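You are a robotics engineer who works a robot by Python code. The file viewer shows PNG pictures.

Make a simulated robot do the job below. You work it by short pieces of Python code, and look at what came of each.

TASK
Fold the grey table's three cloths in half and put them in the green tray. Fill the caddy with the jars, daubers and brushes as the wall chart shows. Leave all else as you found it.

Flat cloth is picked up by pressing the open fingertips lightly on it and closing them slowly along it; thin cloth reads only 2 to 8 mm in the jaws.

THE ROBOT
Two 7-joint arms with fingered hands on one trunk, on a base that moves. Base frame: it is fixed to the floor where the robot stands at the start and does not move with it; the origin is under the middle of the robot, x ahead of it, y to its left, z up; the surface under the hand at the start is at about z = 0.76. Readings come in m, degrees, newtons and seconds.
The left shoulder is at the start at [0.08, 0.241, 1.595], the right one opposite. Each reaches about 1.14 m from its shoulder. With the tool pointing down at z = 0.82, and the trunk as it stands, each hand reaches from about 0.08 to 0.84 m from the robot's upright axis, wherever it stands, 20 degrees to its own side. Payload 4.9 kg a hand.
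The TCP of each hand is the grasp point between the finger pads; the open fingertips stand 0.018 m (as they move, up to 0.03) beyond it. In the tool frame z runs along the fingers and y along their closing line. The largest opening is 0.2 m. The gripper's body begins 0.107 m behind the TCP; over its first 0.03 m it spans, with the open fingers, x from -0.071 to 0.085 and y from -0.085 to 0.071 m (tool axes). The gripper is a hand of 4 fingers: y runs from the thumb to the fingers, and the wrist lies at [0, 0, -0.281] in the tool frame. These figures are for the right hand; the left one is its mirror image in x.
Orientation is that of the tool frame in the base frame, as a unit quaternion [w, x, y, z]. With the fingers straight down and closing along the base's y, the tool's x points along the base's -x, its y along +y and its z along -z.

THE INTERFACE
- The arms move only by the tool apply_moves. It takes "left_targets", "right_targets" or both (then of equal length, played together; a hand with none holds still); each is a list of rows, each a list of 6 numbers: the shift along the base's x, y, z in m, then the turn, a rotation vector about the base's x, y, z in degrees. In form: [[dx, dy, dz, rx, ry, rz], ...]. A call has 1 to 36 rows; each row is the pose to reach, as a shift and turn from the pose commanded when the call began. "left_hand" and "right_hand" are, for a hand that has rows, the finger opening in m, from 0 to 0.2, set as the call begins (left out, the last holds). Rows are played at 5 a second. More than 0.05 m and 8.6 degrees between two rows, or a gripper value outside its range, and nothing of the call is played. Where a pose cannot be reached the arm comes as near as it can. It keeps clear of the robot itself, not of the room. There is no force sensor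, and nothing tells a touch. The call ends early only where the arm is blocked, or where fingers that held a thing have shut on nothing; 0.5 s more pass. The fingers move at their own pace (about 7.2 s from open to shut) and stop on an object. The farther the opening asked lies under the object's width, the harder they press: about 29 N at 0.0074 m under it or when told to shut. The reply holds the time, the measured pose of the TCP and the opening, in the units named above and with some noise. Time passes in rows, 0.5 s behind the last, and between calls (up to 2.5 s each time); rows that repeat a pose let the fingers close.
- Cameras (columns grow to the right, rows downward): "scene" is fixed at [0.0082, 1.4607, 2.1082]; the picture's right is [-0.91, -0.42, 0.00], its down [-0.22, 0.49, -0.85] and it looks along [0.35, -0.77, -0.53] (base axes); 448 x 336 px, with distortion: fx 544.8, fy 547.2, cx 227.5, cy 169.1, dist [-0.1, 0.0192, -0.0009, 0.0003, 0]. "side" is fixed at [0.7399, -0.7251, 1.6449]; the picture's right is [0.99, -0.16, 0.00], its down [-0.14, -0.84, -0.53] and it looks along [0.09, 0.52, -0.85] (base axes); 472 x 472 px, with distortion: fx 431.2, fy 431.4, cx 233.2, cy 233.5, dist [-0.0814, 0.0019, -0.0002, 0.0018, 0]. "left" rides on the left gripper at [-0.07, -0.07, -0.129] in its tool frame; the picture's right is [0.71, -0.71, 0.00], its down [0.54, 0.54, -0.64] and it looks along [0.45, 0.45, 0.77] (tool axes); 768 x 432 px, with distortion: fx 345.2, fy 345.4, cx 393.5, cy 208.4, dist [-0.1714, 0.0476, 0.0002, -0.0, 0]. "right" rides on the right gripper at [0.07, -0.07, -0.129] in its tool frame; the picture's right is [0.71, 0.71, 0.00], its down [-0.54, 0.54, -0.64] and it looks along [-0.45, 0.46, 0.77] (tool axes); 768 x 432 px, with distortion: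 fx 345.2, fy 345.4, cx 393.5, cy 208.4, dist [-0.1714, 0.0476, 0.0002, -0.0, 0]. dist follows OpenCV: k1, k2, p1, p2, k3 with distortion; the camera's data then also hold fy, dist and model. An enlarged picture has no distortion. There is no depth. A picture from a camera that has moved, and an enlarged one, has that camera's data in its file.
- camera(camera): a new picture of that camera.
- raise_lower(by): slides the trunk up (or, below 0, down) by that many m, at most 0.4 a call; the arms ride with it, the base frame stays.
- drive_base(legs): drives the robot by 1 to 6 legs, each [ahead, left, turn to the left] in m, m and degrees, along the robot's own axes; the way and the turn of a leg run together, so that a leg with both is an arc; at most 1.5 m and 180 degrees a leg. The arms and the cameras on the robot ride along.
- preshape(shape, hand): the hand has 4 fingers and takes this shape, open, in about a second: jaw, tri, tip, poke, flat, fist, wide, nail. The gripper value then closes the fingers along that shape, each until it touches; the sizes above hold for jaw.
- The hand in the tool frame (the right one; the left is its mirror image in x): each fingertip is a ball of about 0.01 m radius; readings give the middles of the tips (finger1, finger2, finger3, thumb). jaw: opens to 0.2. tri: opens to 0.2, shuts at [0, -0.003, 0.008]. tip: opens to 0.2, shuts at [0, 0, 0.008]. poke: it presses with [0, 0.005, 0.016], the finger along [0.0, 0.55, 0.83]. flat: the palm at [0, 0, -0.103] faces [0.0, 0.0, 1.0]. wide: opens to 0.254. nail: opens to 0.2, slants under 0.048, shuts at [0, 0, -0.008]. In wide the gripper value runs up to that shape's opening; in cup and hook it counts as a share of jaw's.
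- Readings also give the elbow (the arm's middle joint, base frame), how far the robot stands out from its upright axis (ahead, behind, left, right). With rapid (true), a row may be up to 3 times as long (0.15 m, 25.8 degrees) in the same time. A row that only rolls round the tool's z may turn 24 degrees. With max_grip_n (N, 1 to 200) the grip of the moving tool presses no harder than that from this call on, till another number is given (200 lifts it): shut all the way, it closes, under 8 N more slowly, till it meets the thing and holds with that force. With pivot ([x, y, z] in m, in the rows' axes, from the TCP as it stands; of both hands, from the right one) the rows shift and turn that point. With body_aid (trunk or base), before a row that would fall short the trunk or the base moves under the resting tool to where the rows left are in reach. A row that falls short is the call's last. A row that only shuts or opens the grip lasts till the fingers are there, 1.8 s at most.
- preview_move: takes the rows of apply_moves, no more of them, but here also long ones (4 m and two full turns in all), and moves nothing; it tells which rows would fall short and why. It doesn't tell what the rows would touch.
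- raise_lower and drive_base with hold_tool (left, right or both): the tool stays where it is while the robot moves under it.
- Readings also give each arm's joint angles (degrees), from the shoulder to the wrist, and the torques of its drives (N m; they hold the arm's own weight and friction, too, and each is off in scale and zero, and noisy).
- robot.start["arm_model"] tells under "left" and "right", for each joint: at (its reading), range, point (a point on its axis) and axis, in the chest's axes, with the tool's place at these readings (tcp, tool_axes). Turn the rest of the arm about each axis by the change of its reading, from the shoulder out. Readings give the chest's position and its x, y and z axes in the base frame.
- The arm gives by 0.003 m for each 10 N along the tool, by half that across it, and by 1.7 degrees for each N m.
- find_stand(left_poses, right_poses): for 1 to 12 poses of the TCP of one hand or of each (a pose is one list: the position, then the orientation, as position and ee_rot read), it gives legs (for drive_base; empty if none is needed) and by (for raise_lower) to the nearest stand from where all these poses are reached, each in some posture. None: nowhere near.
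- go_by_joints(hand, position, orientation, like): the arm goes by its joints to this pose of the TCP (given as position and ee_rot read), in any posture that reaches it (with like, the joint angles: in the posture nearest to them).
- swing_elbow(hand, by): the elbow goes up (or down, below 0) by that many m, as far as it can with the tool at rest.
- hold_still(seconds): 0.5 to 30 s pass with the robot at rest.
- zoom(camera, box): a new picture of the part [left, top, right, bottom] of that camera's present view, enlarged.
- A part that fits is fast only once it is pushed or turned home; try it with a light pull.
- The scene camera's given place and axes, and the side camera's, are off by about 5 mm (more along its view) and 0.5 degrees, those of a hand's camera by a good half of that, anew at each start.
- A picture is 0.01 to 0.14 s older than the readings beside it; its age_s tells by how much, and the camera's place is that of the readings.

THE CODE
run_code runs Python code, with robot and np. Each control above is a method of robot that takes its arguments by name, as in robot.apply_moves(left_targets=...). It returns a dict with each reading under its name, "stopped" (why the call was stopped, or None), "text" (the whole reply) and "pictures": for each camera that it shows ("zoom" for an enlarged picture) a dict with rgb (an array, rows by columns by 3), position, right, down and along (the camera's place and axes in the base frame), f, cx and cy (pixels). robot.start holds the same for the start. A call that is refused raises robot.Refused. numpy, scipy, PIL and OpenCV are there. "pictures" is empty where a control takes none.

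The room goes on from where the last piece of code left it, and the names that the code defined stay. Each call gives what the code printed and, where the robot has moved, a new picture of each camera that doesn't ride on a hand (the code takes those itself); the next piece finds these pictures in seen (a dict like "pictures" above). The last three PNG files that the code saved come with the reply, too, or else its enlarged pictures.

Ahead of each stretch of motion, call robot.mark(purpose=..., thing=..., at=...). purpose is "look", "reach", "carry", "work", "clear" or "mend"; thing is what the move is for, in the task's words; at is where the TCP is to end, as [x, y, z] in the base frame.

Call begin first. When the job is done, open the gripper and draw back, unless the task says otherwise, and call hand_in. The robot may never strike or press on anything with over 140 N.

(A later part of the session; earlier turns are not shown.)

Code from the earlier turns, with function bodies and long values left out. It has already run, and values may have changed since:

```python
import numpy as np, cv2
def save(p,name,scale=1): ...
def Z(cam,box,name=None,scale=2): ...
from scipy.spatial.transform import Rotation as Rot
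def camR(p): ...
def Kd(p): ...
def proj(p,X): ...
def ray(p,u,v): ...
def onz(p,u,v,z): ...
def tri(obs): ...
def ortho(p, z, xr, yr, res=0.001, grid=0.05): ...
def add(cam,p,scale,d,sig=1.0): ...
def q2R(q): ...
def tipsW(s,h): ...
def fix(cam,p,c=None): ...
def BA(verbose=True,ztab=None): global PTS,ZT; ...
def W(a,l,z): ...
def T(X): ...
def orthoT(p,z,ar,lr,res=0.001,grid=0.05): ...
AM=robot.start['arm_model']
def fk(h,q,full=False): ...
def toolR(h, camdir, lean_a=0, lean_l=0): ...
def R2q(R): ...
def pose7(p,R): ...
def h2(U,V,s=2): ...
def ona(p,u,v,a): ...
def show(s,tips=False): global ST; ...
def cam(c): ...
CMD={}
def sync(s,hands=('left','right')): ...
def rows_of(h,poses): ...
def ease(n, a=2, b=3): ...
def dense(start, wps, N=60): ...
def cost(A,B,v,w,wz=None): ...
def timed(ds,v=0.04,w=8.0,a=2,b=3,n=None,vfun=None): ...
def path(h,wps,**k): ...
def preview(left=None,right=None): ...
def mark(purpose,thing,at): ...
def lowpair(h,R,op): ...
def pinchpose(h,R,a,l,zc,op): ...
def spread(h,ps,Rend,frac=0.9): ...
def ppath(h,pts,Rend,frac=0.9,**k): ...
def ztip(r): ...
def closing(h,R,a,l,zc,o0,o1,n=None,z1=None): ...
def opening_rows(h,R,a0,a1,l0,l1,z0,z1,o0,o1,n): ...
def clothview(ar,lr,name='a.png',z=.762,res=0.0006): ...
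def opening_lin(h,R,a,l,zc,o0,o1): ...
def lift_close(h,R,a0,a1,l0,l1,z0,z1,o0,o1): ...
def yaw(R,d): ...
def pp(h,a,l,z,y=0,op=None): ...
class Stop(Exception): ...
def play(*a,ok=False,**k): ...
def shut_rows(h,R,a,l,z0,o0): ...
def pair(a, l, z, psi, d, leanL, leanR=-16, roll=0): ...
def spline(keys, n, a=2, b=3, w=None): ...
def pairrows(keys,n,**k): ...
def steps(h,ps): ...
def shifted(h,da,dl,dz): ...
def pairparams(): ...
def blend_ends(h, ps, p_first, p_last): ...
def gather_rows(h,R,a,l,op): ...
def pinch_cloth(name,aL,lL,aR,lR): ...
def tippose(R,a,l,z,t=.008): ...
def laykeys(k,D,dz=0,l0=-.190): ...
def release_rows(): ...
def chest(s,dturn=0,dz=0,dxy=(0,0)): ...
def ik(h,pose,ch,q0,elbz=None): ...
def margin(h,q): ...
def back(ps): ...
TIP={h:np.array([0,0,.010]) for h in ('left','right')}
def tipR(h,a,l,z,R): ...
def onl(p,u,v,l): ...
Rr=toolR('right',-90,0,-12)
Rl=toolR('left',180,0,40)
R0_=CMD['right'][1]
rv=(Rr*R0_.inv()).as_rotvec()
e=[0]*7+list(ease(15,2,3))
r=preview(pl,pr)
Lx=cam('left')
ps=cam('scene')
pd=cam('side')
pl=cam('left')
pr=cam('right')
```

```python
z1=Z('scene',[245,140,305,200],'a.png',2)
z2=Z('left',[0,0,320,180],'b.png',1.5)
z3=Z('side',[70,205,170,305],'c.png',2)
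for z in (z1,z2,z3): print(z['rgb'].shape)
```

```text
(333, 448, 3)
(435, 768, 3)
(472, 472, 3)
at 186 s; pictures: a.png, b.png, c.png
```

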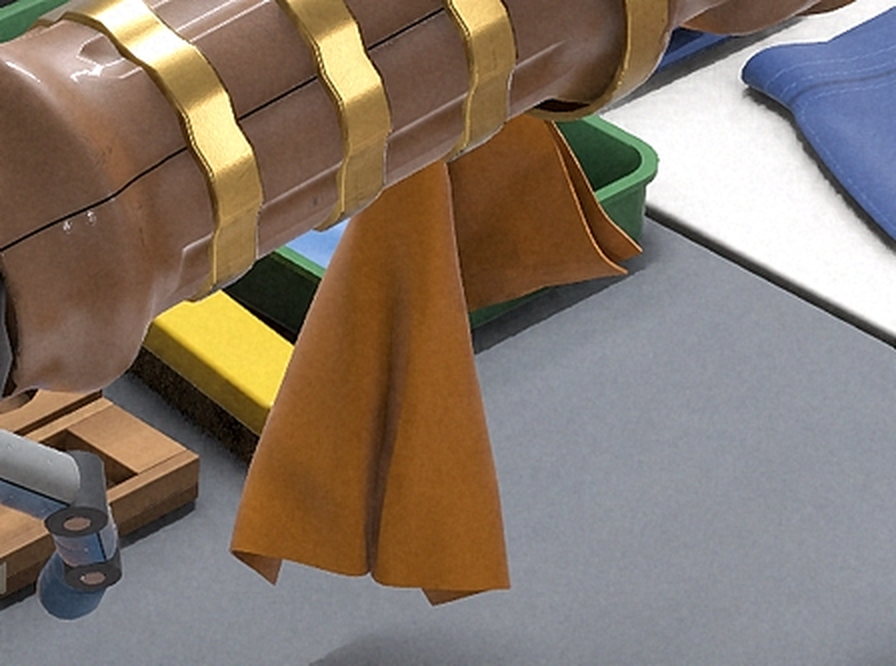

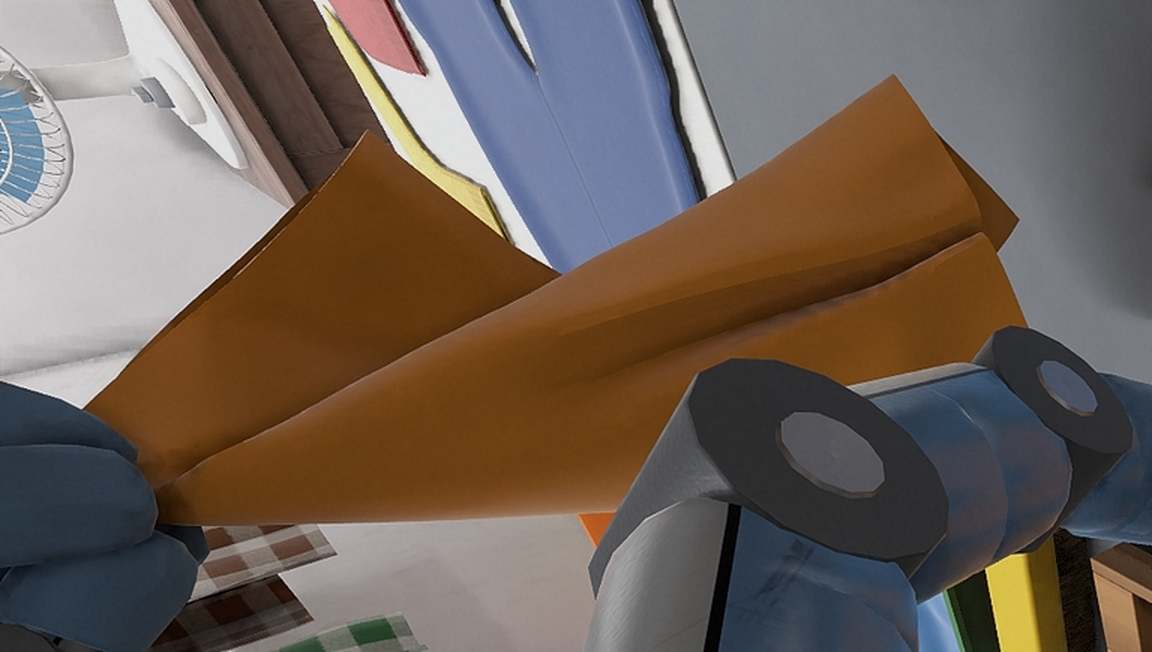

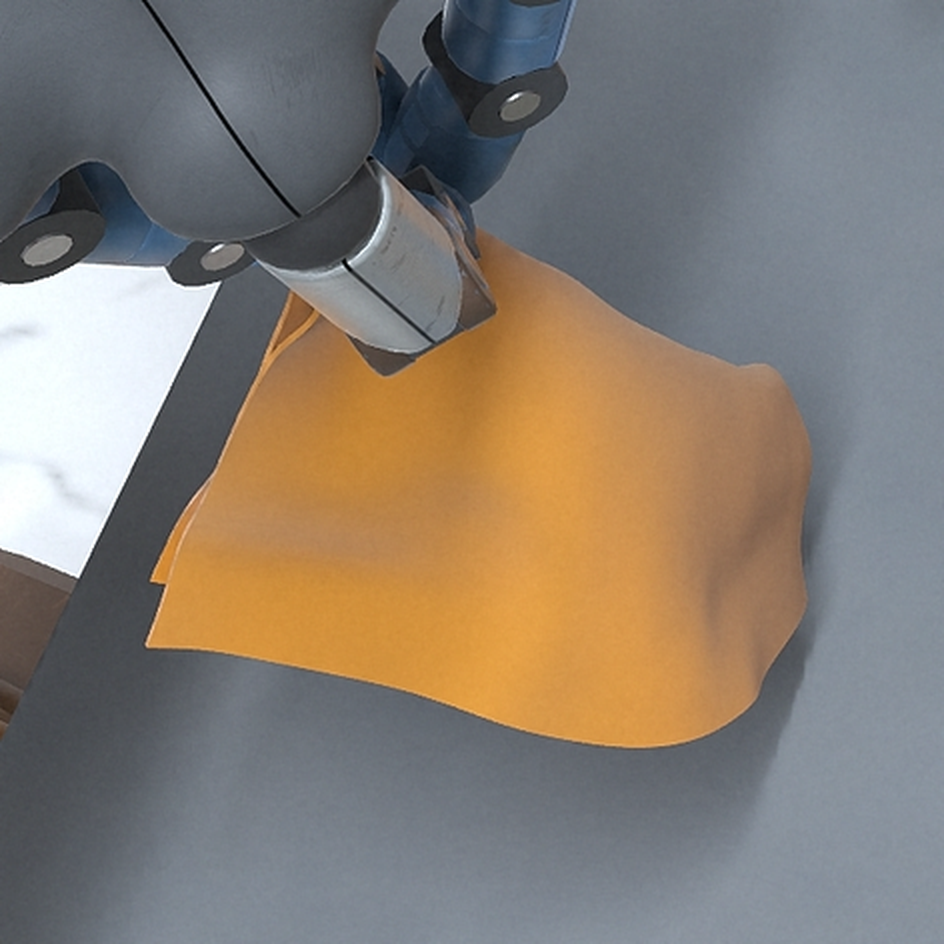

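```python
S=fix('scene',z1);L=fix('left',z2);Dd=fix('side',z3)
pin=CMD['right'][0]+CMD['right'][1].apply([0,0,.012]);print('pin',T(pin).round(4))
P={}
for n,s,l in (('P2',(509,588),(893,74)),('B',(434,604),(1018,220)),('C',(371,573),(981,233)),('N2',(627,272),(367,129))):
    X,e=tri([(S,*h2(*s)),(L,*h2(*l,1.5))]);P[n]=X;print(n,T(X).round(4),e,round(np.linalg.norm(X-pin),4), 'side',(proj(Dd,[X])*2).round())
for n,s,d in (('N1',(642,255),(147,646)),('N2',(627,272),(151,580))):
    X,e=tri([(S,*h2(*s)),(Dd,*h2(*d))]);P[n]=X;print(n,T(X).round(4),e,round(np.linalg.norm(X-pin),4))
for n,s in (('P1',(232,551)),('A',(276,584))):
    r=ray(S,*h2(*s));o=np.array(S['position'])
    for t in np.arange(1.95,2.25,.02):
        X=o+r*t
        if .8<X[2]<.89: print(n,T(X).round(3),round(np.linalg.norm(X-pin),3),'side',(proj(Dd,[X])*2).round(),'left',(proj(L,[X])*1.5).round())
```

```text
pin [ 0.66   -0.0375  1.0233]
P2 [ 0.6024 -0.0313  0.8318] [0.0001, 0.0001] 0.2 side [[369. 562.]]
B [ 0.6479 -0.0429  0.795 ] [0.0002, 0.0002] 0.2287 side [[572. 715.]]
C [0.6354 0.0071 0.8389] [0.0, 0.0] 0.1912 side [[557. 433.]]
N2 [ 0.6084 -0.0904  0.9399] [0.0001, 0.0001] 0.1113 side [[146. 575.]]
N1 [ 0.6141 -0.1046  0.9386] [0.0002, 0.0002] 0.1174
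N2 [ 0.6092 -0.0911  0.9393] [0.0002, 0.0002] 0.1118
P1 [0.633 0.084 0.886] 0.185 side [[619.  53.]] left [[994. 330.]]
P1 [0.644 0.072 0.874] 0.185 side [[657. 131.]] left [[1018.  356.]]
P1 [0.655 0.06  0.863] 0.188 side [[695. 209.]] left [[1039.  377.]]
P1 [0.667 0.048 0.851] 0.192 side [[732. 286.]] left [[1057.  396.]]
P1 [0.678 0.036 0.84 ] 0.198 side [[769. 363.]] left [[1072.  412.]]
P1 [0.689 0.024 0.829] 0.206 side [[807. 439.]] left [[1085.  425.]]
P1 [0.7   0.012 0.817] 0.216 side [[843. 515.]] left [[1097.  438.]]
A [0.606 0.089 0.889] 0.193 side [[516.   6.]] left [[964. 194.]]
A [0.617 0.077 0.877] 0.191 side [[553.  84.]] left [[994. 234.]]
A [0.628 0.065 0.866] 0.191 side [[591. 162.]] left [[1019.  267.]]
A [0.639 0.053 0.854] 0.193 side [[628. 239.]] left [[1040.  295.]]
A [0.65  0.041 0.842] 0.197 side [[664. 316.]] left [[1058.  319.]]
A [0.661 0.029 0.831] 0.204 side [[701. 392.]] left [[1073.  339.]]
A [0.673 0.017 0.819] 0.212 side [[737. 468.]] left [[1086.  357.]]
A [0.684 0.005 0.808] 0.221 side [[774. 544.]] left [[1098.  373.]]
at 186 s; pictures: none, as the robot has not moved
```

```python
print({k:(v if np.size(v)<10 else '...') for k,v in ST.items() if k not in('text','pictures')})
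print([(j['range']) for j in robot.start['arm_model']['left']['joints']] if 'joints' in robot.start['arm_model']['left'] else robot.start['arm_model']['left'])
```

```text
{'stopped': None, 't': 183.5, 'left_position': [0.6859, -0.0732, 0.9], 'left_ee_rot': [0.283, 0.922, 0.18, -0.192], 'left_opening': 0.0715, 'left_shape': 'jaw', 'left_fingertips': '...', 'left_joint angles': [104.6, 87.3, -123.7, 119.8, 114.8, -47.8, -38.2], 'left_joint torques': [0.12, 24.56, 11.66, 3.93, 1.09, 0.23, -0.1], 'left_elbow': [0.523, 0.373, 1.32], 'right_position': [0.592, -0.2941, 1.0355], 'right_ee_rot': [0.06, -0.19, 0.976, 0.086], 'right_opening': 0.0, 'right_shape': 'jaw', 'right_fingertips': '...', 'right_joint angles': [11.1, 70.8, -83.4, 116.6, 75.0, -92.0, -45.4], 'right_joint torques': [-0.39, 39.62, 14.08, 5.92, 0.14, 0.46, 0.12], 'right_elbow': [0.367, -0.702, 1.221], "left joints allow a turn about the tool's z of": [130.0, -250.0], "right joints allow a turn about the tool's z of": [220.0, -130.0], 'trunk travel left (down, up)': [-0.381, 0.459], 'robot x, y, heading': [0.1223, -0.1775, -35.9], 'stands out': [0.59, 0.3, 0.76, 0.36], 'chest position': [0.1294, -0.1778, 1.3639], 'chest axes': [[0.8107, -0.5855, -0.0031], [0.5855, 0.8107, -0.0026], [0.004, 0.0002, 1.0]]}
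{'at': [44.84, 36.87, -90.01, 100.54, 37.21, -98.32, 141.59], 'range': [[-107.0, 107.0], [-66.0, 124.0], [-147.0, 147.0], [2.0, 147.0], [-164.0, 164.0], [-115.0, 115.0], [-172.0, 172.0]], 'point': [[0.0739, 0.2427, 0.1105], [0.0743, 0.2426, 0.0002], [0.1317, 0.2993, -0.107], [0.295, 0.4021, -0.357], [0.399, 0.3116, -0.3697], [0.5716, 0.0943, -0.3278], [0.572, 0.0942, -0.3978]], 'axis': [[-0.0036, 0.001, 1.0], [0.7052, -0.709, 0.0033], [-0.4283, -0.4223, 0.7989], [-0.5651, -0.5646, -0.6015], [-0.6149, 0.7744, -0.1492], [-0.7827, -0.6224, -0.0045], [-0.0063, 0.0008, 1.0]], 'slides': [False, False, False, False, False, False, False], 'tcp': [0.5734, 0.0941, -0.6085], 'tool_axes': [[-1.0, -0.0013, -0.0063], [-0.0013, 1.0, -0.0008], [0.0063, -0.0008, -1.0]]}
at 186 s; pictures: none, as the robot has not moved
```

```python
qL=np.array(ST['left_joint angles']);qR=np.array(ST['right_joint angles'])
def hookR(dirn,lean,roll=135): return toolR('left',dirn+roll,lean*np.cos(np.radians(dirn)),lean*np.sin(np.radians(dirn)))
for dirn in (110,128,150):
  for lean in (90,102):
    for z in (.88,.95,1.02):
        R=hookR(dirn,lean);pose=(W(.64,0.0,z),R)
        q=qL.copy()
        for f in np.linspace(.1,1,10):
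            pp=(CMD['left'][0]+(pose[0]-CMD['left'][0])*f,Rot.from_rotvec((R*CMD['left'][1].inv()).as_rotvec()*f)*CMD['left'][1])
            q,e,el=ik('left',pp,chest(ST),q)
        print(dirn,lean,z,q.round(),round(e,4),el.round(2))
R=hookR(128,102);print([T(R.apply(v)).round(2) for v in np.eye(3)], T(R.apply([-.07,-.07,-.129])).round(3))
```

```text
110 90 0.88 [ 107.   62. -142.  110.  164.  -40.  -44.] 0.0084 [0.31 0.49 1.12]
110 90 0.95 [ 107.   68. -139.  120.  164.  -35.  -39.] 0.0105 [0.31 0.51 1.17]
110 90 1.02 [ 107.   74. -134.  129.  164.  -30.  -32.] 0.0137 [0.31 0.53 1.21]
110 102 0.88 [ 107.   54. -139.   98.  164.  -58.  -47.] 0.014 [0.32 0.45 1.07]
110 102 0.95 [ 107.   60. -136.  110.  164.  -51.  -42.] 0.0172 [0.32 0.48 1.11]
110 102 1.02 [ 107.   65. -132.  119.  164.  -46.  -35.] 0.0217 [0.32 0.5  1.15]
128 90 0.88 [ 107.   66. -143.  120.  164.  -20.  -41.] 0.026 [0.31 0.5  1.15]
128 90 0.95 [ 107.   72. -141.  131.  164.  -11.  -35.] 0.0285 [0.31 0.52 1.19]
128 90 1.02 [ 107.   78. -137.  141.  164.   -2.  -29.] 0.0317 [0.31 0.54 1.24]
128 102 0.88 [ 107.   56. -139.  104.  164.  -46.  -48.] 0.0338 [0.32 0.46 1.09]
128 102 0.95 [ 107.   64. -137.  118.  164.  -34.  -41.] 0.0379 [0.31 0.5  1.14]
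128 102 1.02 [ 107.   71. -134.  131.  164.  -22.  -34.] 0.0443 [0.31 0.52 1.19]
150 90 0.88 [ 107.   67. -147.  125.   64.   14.   63.] 0.0675 [0.31 0.5  1.15]
150 90 0.95 [ 107.   72. -147.  138.  107.   19.   22.] 0.0582 [0.31 0.52 1.19]
150 90 1.02 [ 107.   77. -147.  147.  117.   27.   13.] 0.047 [0.31 0.53 1.22]
150 102 0.88 [ 107.   53. -147.   99.   20.   51.   94.] 0.0706 [0.31 0.44 1.06]
150 102 0.95 [ 107.   65. -147.  121.   38.   34.   82.] 0.069 [0.31 0.5  1.14]
150 102 1.02 [ 107.   72. -147.  135.   66.   29.   57.] 0.0611 [0.31 0.52 1.19]
[array([ 0.13, -0.16, -0.98]), array([ 0.79,  0.62, -0.  ]), array([ 0.6 , -0.77,  0.21])] [-0.142  0.068  0.042]
at 186 s; pictures: none, as the robot has not moved
```

```python
def track(h,poses,q,ch):
    rg=np.array(AM[h]['range']);worst=0
    for pp in poses:
        q,e,el=ik(h,pp,ch,q);worst=max(worst,e)
    return q,worst,el
def line(A,B,n=8): return [(A[0]+(B[0]-A[0])*f,Rot.from_rotvec((B[1]*A[1].inv()).as_rotvec()*f)*A[1]) for f in np.linspace(1/n,1,n)]
for (a,l) in ((.66,0),(.66,-.08),(.72,-.05),(.66,-.15)):
 for dirn in (90,105,128):
  for lean,z in ((92,.90),(102,.92)):
        R=hookR(dirn,lean);pose=(W(a,l,z),R)
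        q,e,el=track('left',line(CMD['left'],pose),qL.copy(),chest(ST))
        print(a,l,dirn,lean,z,q.round(),round(e,4),el.round(2))
```

```text
0.66 0 90 92 0.9 [ 104.   55. -130.  101.  150.  -61.  -29.] 0.0 [0.34 0.46 1.08]
0.66 0 90 102 0.92 [ 105.   51. -130.   97.  156.  -68.  -33.] 0.0 [0.33 0.44 1.06]
0.66 0 105 92 0.9 [ 107.   60. -139.  108.  164.  -45.  -43.] 0.0028 [0.31 0.48 1.11]
0.66 0 105 102 0.92 [ 107.   55. -136.  102.  164.  -57.  -42.] 0.0082 [0.32 0.46 1.08]
0.66 0 128 92 0.9 [ 107.   65. -141.  120.  164.  -22.  -39.] 0.0265 [0.31 0.5  1.14]
0.66 0 128 102 0.92 [ 107.   59. -137.  111.  164.  -39.  -43.] 0.0344 [0.32 0.47 1.1 ]
0.66 -0.08 90 92 0.9 [ 101.   51. -131.  104.  147.  -52.  -26.] 0.0 [0.36 0.43 1.06]
0.66 -0.08 90 102 0.92 [ 102.   46. -131.  100.  153.  -60.  -32.] 0.0 [0.35 0.41 1.03]
0.66 -0.08 105 92 0.9 [ 107.   54. -141.  112.  159.  -36.  -41.] 0.0 [0.32 0.45 1.07]
0.66 -0.08 105 102 0.92 [ 107.   50. -139.  107.  164.  -46.  -46.] 0.003 [0.32 0.43 1.05]
0.66 -0.08 128 92 0.9 [ 107.   57. -144.  122.  164.  -12.  -45.] 0.02 [0.31 0.46 1.09]
0.66 -0.08 128 102 0.92 [ 107.   53. -141.  116.  164.  -27.  -47.] 0.0272 [0.32 0.45 1.07]
0.72 -0.05 90 92 0.9 [  94.   51. -123.   97.  150.  -57.  -26.] 0.0 [0.4  0.43 1.06]
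0.72 -0.05 90 102 0.92 [  95.   47. -122.   92.  156.  -65.  -30.] 0.0 [0.39 0.41 1.04]
0.72 -0.05 105 92 0.9 [ 107.   49. -131.  105.  150.  -43.  -29.] 0.0 [0.32 0.43 1.05]
0.72 -0.05 105 102 0.92 [ 107.   46. -131.  101.  160.  -51.  -38.] 0.0 [0.32 0.41 1.03]
0.72 -0.05 128 92 0.9 [ 107.   54. -138.  116.  164.  -18.  -42.] 0.0162 [0.32 0.45 1.08]
0.72 -0.05 128 102 0.92 [ 107.   50. -134.  109.  164.  -33.  -44.] 0.024 [0.32 0.43 1.05]
0.66 -0.15 90 92 0.9 [  96.   46. -131.  106.  143.  -45.  -24.] 0.0 [0.38 0.4  1.03]
0.66 -0.15 90 102 0.92 [  99.   41. -131.  101.  150.  -53.  -30.] 0.0 [0.37 0.38 1.01]
0.66 -0.15 105 92 0.9 [ 107.   46. -141.  113.  148.  -30.  -34.] 0.0 [0.32 0.41 1.03]
0.66 -0.15 105 102 0.92 [ 107.   43. -142.  108.  162.  -39.  -47.] 0.0 [0.32 0.39 1.02]
0.66 -0.15 128 92 0.9 [ 107.   49. -147.  122.  164.   -6.  -50.] 0.0155 [0.31 0.42 1.04]
0.66 -0.15 128 102 0.92 [ 107.   46. -144.  117.  164.  -20.  -51.] 0.0217 [0.32 0.41 1.03]
at 186 s; pictures: none, as the robot has not moved
```

```python
def handmodel(h,op):
    Rk=np.interp(op,[0,.05,.08,.105,.2],[.054,.0735,.0835,.0905,.11]);r=op/2+.01;S_=[]
    for u in ((1,0),(0,1),(-1,0),(0,-1)):
        u=np.array([*u,0.]);tip=u*r+[0,0,.008];kn=u*Rk+[0,0,-.045];bs=u*.052+[0,0,-.118]
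        for f in np.linspace(0,1,6): S_.append((*(tip+(kn-tip)*f),.010+.004*f))
        for f in np.linspace(.25,1,4): S_.append((*(kn+(bs-kn)*f),.014+.005*f))
    sx=1 if h=='right' else -1
    S_+=[(0,0,-.135,.045),(0,0,-.19,.032),(0,0,-.23,.032),(0,0,-.281,.047),(.07*sx,-.07,-.132,.018),(.05*sx,-.05,-.16,.012)]
    return np.array(S_)
def spheres(h,pose,op):
    M=handmodel(h,op);X=pose[0]+pose[1].apply(M[:,:3]);return np.array([T(x) for x in X]),M[:,3]
def gap2(A,B): return (np.linalg.norm(A[0][:,None]-B[0][None],axis=2)-A[1][:,None]-B[1][None]).min()
RR1=Rot.from_rotvec([0,0,np.radians(-35)])*CMD['right'][1]
pr1=(W(.68,-.045,1.063)-RR1.apply([0,0,.012]),RR1)
RH=hookR(92,102);pl1=(W(.683,.075,.895),RH)
n=13
Lr=path('left',[pl1],n=n,a=3,b=4);Rr=path('right',[pr1],n=n-3,a=3,b=5);Rr+=[Rr[-1]]*3
print(steps('left',Lr),steps('right',Rr))
for a_,b_ in zip(Lr,Rr):
    A=spheres('left',a_,.085);B=spheres('right',b_,0);print(round((A[0][:,2]-A[1]).min(),3),round((A[0][:,0]+A[1]).max(),3),round(gap2(A,B),3),end=' | ')
preview(Lr,Rr)
```

```text
(np.float64(0.013), np.float64(8.0)) (np.float64(0.007), np.float64(5.8))
0.859 0.735 0.197 | 0.856 0.74 0.193 | 0.852 0.747 0.188 | 0.847 0.754 0.183 | 0.837 0.761 0.18 | 0.825 0.766 0.174 | 0.815 0.771 0.168 | 0.806 0.775 0.162 | 0.799 0.778 0.156 | 0.793 0.779 0.151 | 0.79 0.78 0.148 | 0.789 0.78 0.146 | 0.789 0.78 0.146 | every row is in reach
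left fingertips at the last pose, as now bent (base frame): [[0.657, -0.195, 0.941], [0.697, -0.221, 0.896], [0.652, -0.214, 0.852], [0.613, -0.189, 0.896]]
right fingertips at the last pose, as now bent (base frame): [[0.597, -0.301, 1.065], [0.611, -0.299, 1.065], [0.616, -0.311, 1.068], [0.605, -0.318, 1.064]]
at 186 s; pictures: scene, side
```

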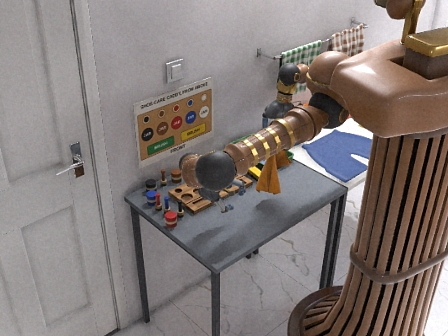

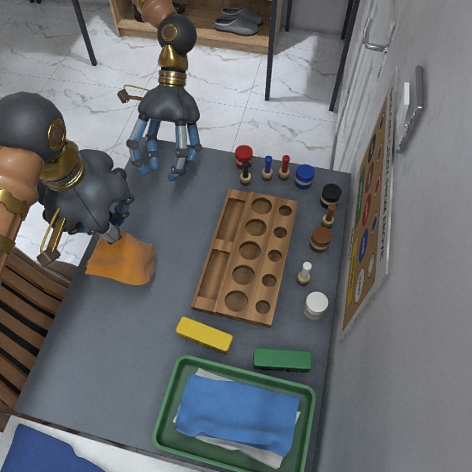

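```python
mark('mend','orange cloth',pl1[0])
s=play(Lr,Rr,lh=.085,tips=True)
L1=cam('left');save(L1,'a.png',1.5)
z1=Z('scene',[235,125,315,205],'b.png',2)
z3=Z('side',[50,120,220,290],'c.png',2)
```

```text
t 189.0 stopped None
left T [0.6827 0.0761 0.8948] open 0.0851 q [103.8, 53.0, -127.2, 87.1, 160.3, -77.1, -36.1] elb [0.34 0.44 1.07]
   tips [[-0.0516, 0.0006, 0.008], [0.0003, 0.0521, 0.0075], [0.0524, -0.0002, 0.0082], [-0.0006, -0.0526, 0.0072]] 
   tq [0.57, 18.21, 8.69, 7.97, 1.67, -0.97, -0.03] tipz [0.9469 0.8961 0.8453 0.8969]
right T [ 0.6779 -0.0466  1.075 ] open 0.0 q [9.3, 71.6, -78.7, 118.4, 71.3, -98.8, -9.0] elb [ 0.62 -0.49  1.23]
   tips [[0.0113, 0.0032, 0.009], [-0.0007, 0.0077, 0.0123], [-0.0099, -0.0017, 0.0074], [-0.0002, -0.0115, 0.0099]] 
   tq [0.29, 39.89, 13.05, 4.77, -0.24, 0.42, 0.14] tipz [1.065  1.0641 1.0689 1.0637]
  err left [-0.3  1.1 -0.2] [-0.03 -0.03 -0.21]
  err right [-0.7  0.4  0.3] [-0.31  0.24 -0.05]
at 189 s; pictures: scene, side, a.png, b.png, c.png
```

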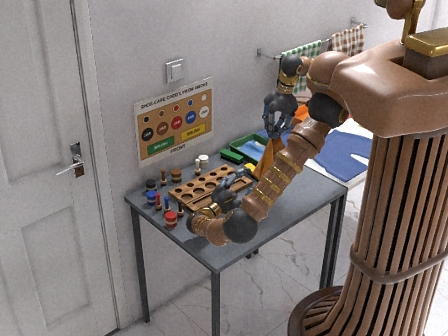

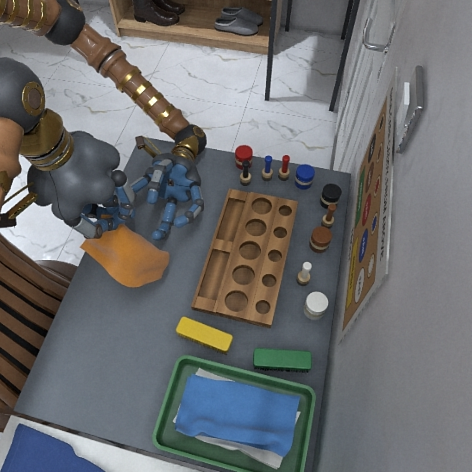

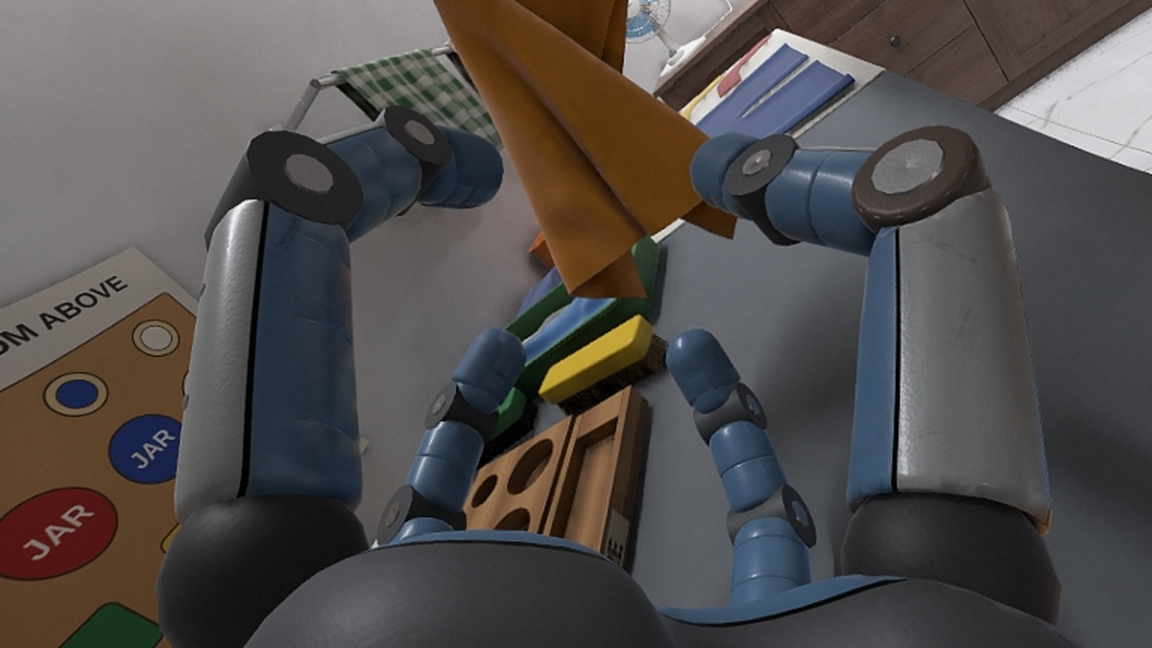

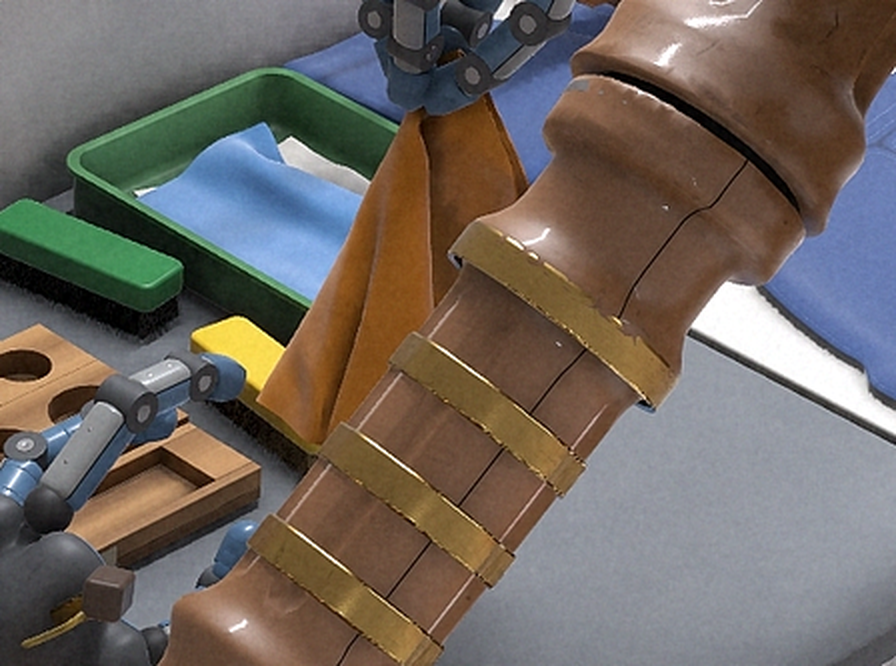

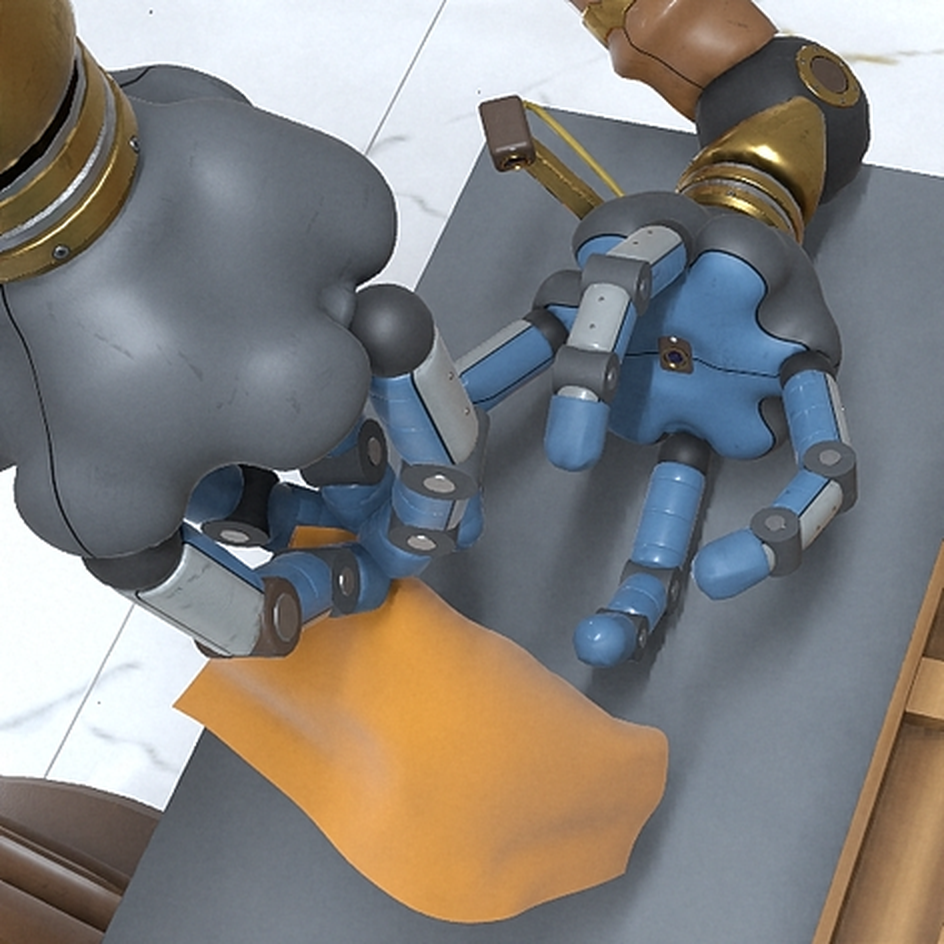

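```python
S=fix('scene',z1);L=fix('left',L1);Dd=fix('side',z3)
pin=CMD['right'][0]+CMD['right'][1].apply([0,0,.012]);print('pin',T(pin).round(4))
for n,s_,l in (('P1',(259,397),(569,295)),('C',(321,443),(646,234))):
    X,e=tri([(S,*h2(*s_)),(L,*h2(*l,1.5))]);P[n]=X;print(n,T(X).round(4),e,round(np.linalg.norm(X-pin),4))
for n,l in (('A',(645,297)),('B',(732,238))):
    r=ray(L,*h2(*l,1.5));o=np.array(L['position']);t=np.linspace(.15,.35,400);d=np.linalg.norm(o+t[:,None]*r-pin,axis=1);i=np.argmin(abs(d-.229)+(t<.22)*0)
    print(n,T(o+t[i]*r).round(3),d[i],d.min())
z2=Z('left',[300,40,540,220],'a.png',1.5)
```

```text
pin [ 0.68  -0.045  1.063]
P1 [ 7.349e-01 -5.000e-04  8.778e-01] [0.0002, 0.0002] 0.1982
C [0.6808 0.0105 0.8816] [0.001, 0.001] 0.1897
A [ 0.724 -0.039  0.838] 0.22895581032871468 0.2115362368997465
B [ 0.665 -0.045  0.834] 0.2290607968118289 0.21456280588515614
at 189 s; pictures: a.png
```

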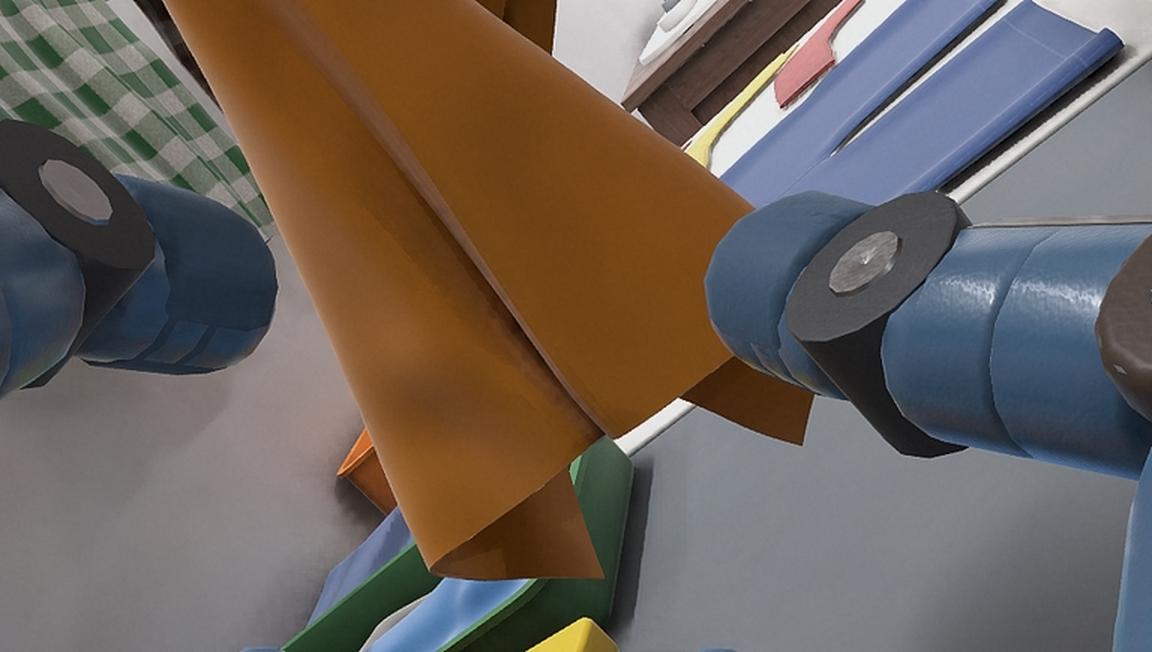

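```python
def botpose(a,l,z,op,R=None):
    R=RH if R is None else R
    return (W(a,l,z)-R.apply([op/2+.01,0,.008]),R)
print(T(CMD['left'][0]+RH.apply([.0525,0,.008])))
Lr=path('left',[(*botpose(.686,-.018,.857,.085),.018),botpose(.686,-.012,.900,.085)],n=10,a=3,b=3)
mark('mend','orange cloth',Lr[-1][0])
s=play(Lr,None)
L1=cam('left');save(L1,'a.png',1.5)
z1=Z('scene',[235,125,315,205],'b.png',2)
z3=Z('side',[50,150,200,300],'c.png',2)
```

```text
[0.68365404 0.05627087 0.84531054]
t 191.5 stopped None
left T [0.6851 0.0073 0.9496] open 0.0851 q [104.0, 53.7, -127.5, 100.0, 159.4, -65.4, -31.8] elb [0.34 0.45 1.08]
right T [ 0.6779 -0.0466  1.075 ] open 0.0 q [9.2, 71.6, -78.7, 118.4, 71.2, -98.8, -9.1] elb [ 0.62 -0.49  1.23]
  err left [-0.2  0.5 -0.1] [ 0.03  0.06 -0.02]
at 193 s; pictures: scene, side, a.png, b.png, c.png
```

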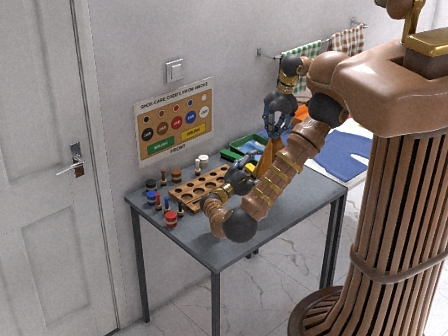

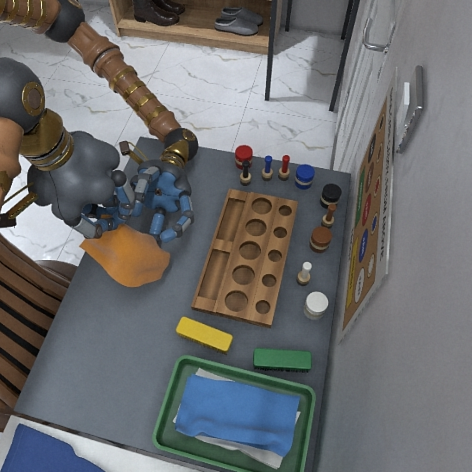

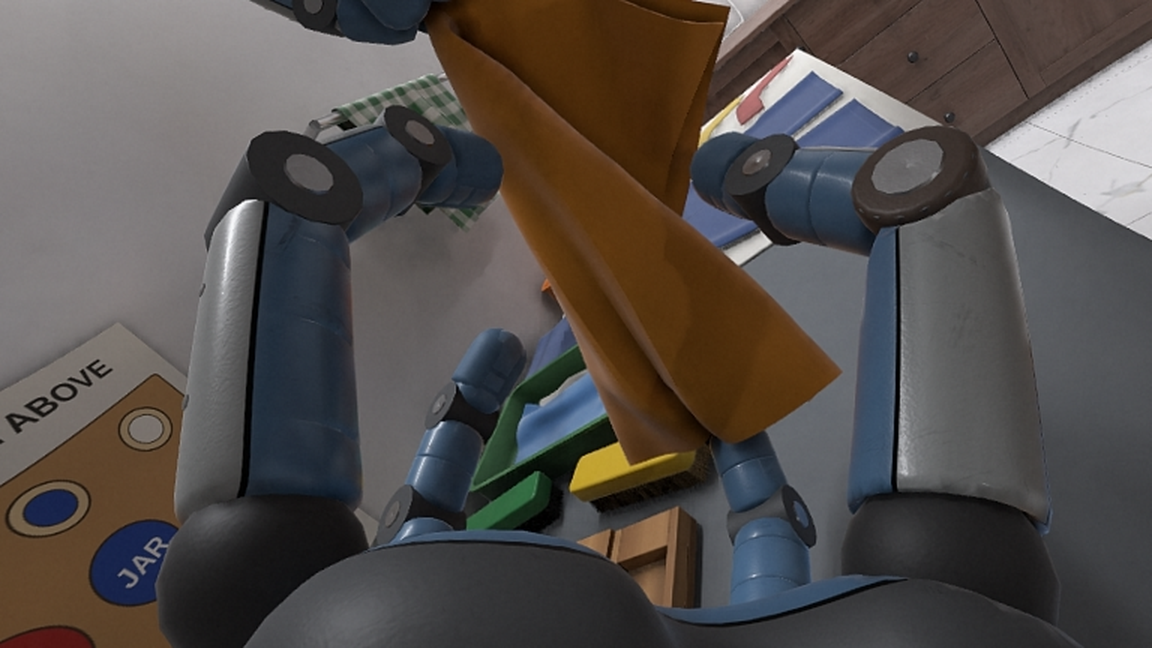

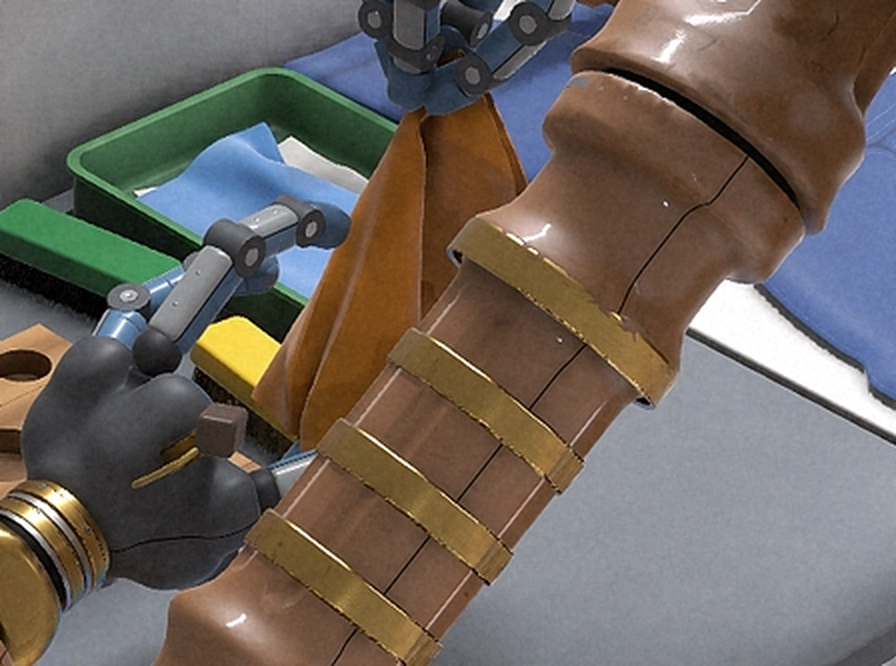

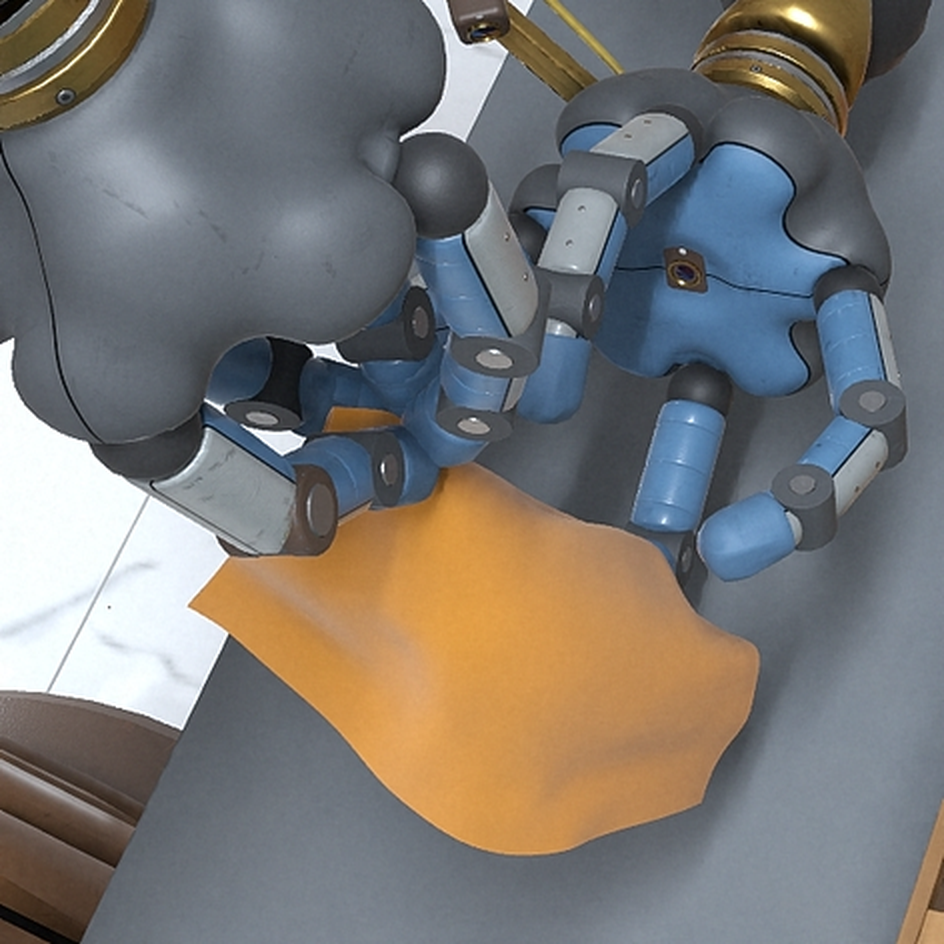

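```python
z2=Z('left',[380,200,600,340],'a.png',1.5)
L=fix('left',z2)
tipb=CMD['left'][0]+RH.apply([.0525,0,.008])
kn=CMD['left'][0]+RH.apply([.0835,0,-.045])
print((proj(L,[tipb,(tipb+kn)/2,kn])*1.5).round())
R1=cam('right');save(R1,'b.png',1.5)
```

```text
[[413. 168.]
 [524. 386.]
 [653. 639.]]
at 193 s; pictures: a.png, b.png
```

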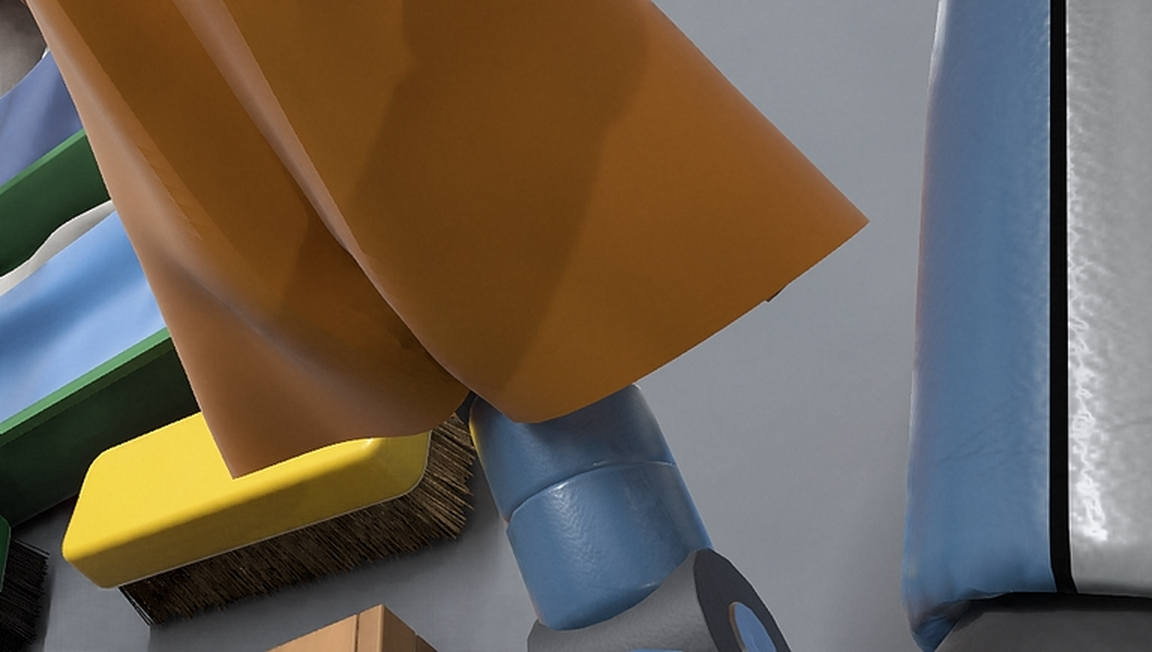

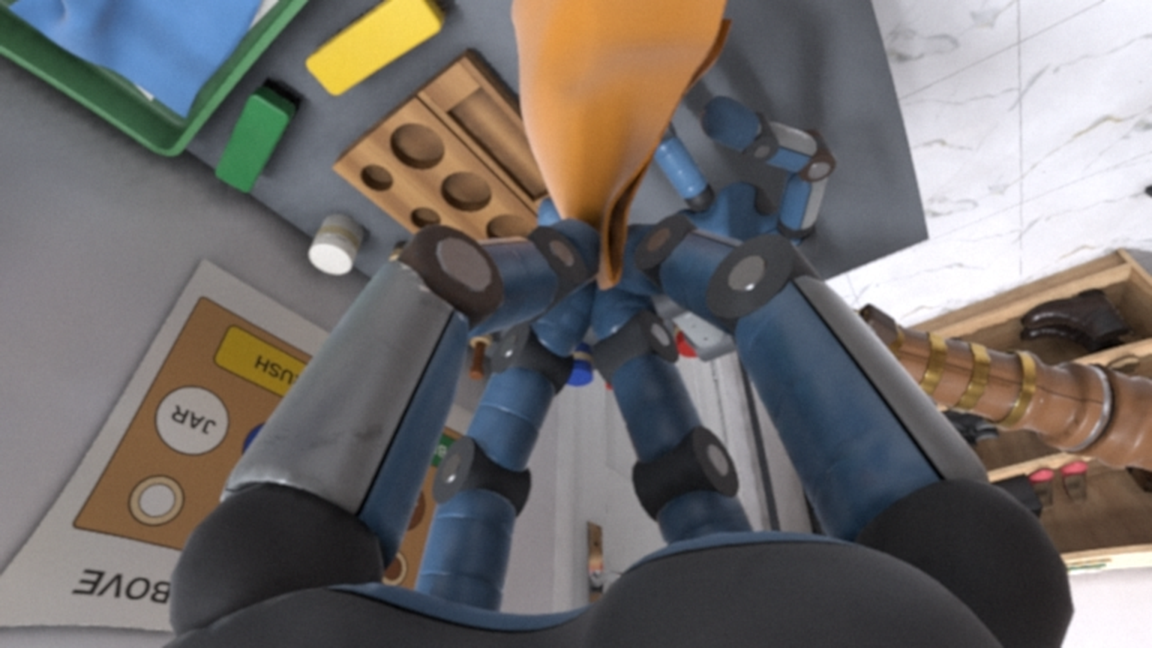

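```python
pt=T(pin);n=17;Lr=[]
e=list(ease(13,3,4))+[1]*4
for i in range(n):
    th=np.radians(11.5+(44-11.5)*e[i]);d=.1663-.0043*min(1,(i+1)/6)
    op=max(0,.085-.029*.2*(i+1))
    Lr.append(botpose(.686+.002*e[i],pt[1]+d*np.sin(th),pt[2]-d*np.cos(th),op))
print(steps('left',Lr),[round(gap2(spheres('left',p,max(0,.085-.0058*i)),spheres('right',CMD['right'],0)),3) for i,p in enumerate(Lr)])
mark('mend','orange cloth',Lr[-1][0])
s=play(Lr,None,lh=0,tips=True)
L1=cam('left');save(L1,'a.png',1.5)
z1=Z('scene',[215,120,305,200],'b.png',2)
z3=Z('side',[50,130,200,280],'c.png',2)
```

```text
(np.float64(0.009), np.float64(0.0)) [np.float64(0.062), np.float64(0.068), np.float64(0.074), np.float64(0.08), np.float64(0.086), np.float64(0.092), np.float64(0.098), np.float64(0.104), np.float64(0.109), np.float64(0.113), np.float64(0.117), np.float64(0.12), np.float64(0.123), np.float64(0.125), np.float64(0.128), np.float64(0.129), np.float64(0.129)]
t 196.8 stopped None
left T [0.6872 0.0782 0.9551] open 0.0 q [105.8, 57.1, -125.4, 95.9, 161.6, -73.3, -31.5] elb [0.33 0.47 1.1 ]
   tips [[-0.0075, -0.0007, 0.0103], [0.0004, 0.0088, 0.0115], [0.013, 0.0001, 0.01], [-0.0002, -0.0114, 0.0093]] 
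   tq [-0.05, 19.23, 9.97, 7.73, 1.6, -0.81, -0.06] tipz [0.9646 0.9571 0.9445 0.9572]
right T [ 0.6779 -0.0465  1.0749] open 0.0 q [9.3, 71.6, -78.7, 118.4, 71.3, -98.8, -9.1] elb [ 0.62 -0.49  1.23]
   tips [[0.0113, 0.0032, 0.009], [-0.0007, 0.0077, 0.0123], [-0.0099, -0.0017, 0.0074], [-0.0002, -0.0115, 0.0099]] 
   tq [-0.09, 39.71, 13.2, 4.65, -0.25, 0.31, 0.19] tipz [1.0649 1.0641 1.0688 1.0636]
  err left [-0.5  0.8  0.5] [-0.02 -0.02 -0.08]
at 199 s; pictures: scene, side, a.png, b.png, c.png
```

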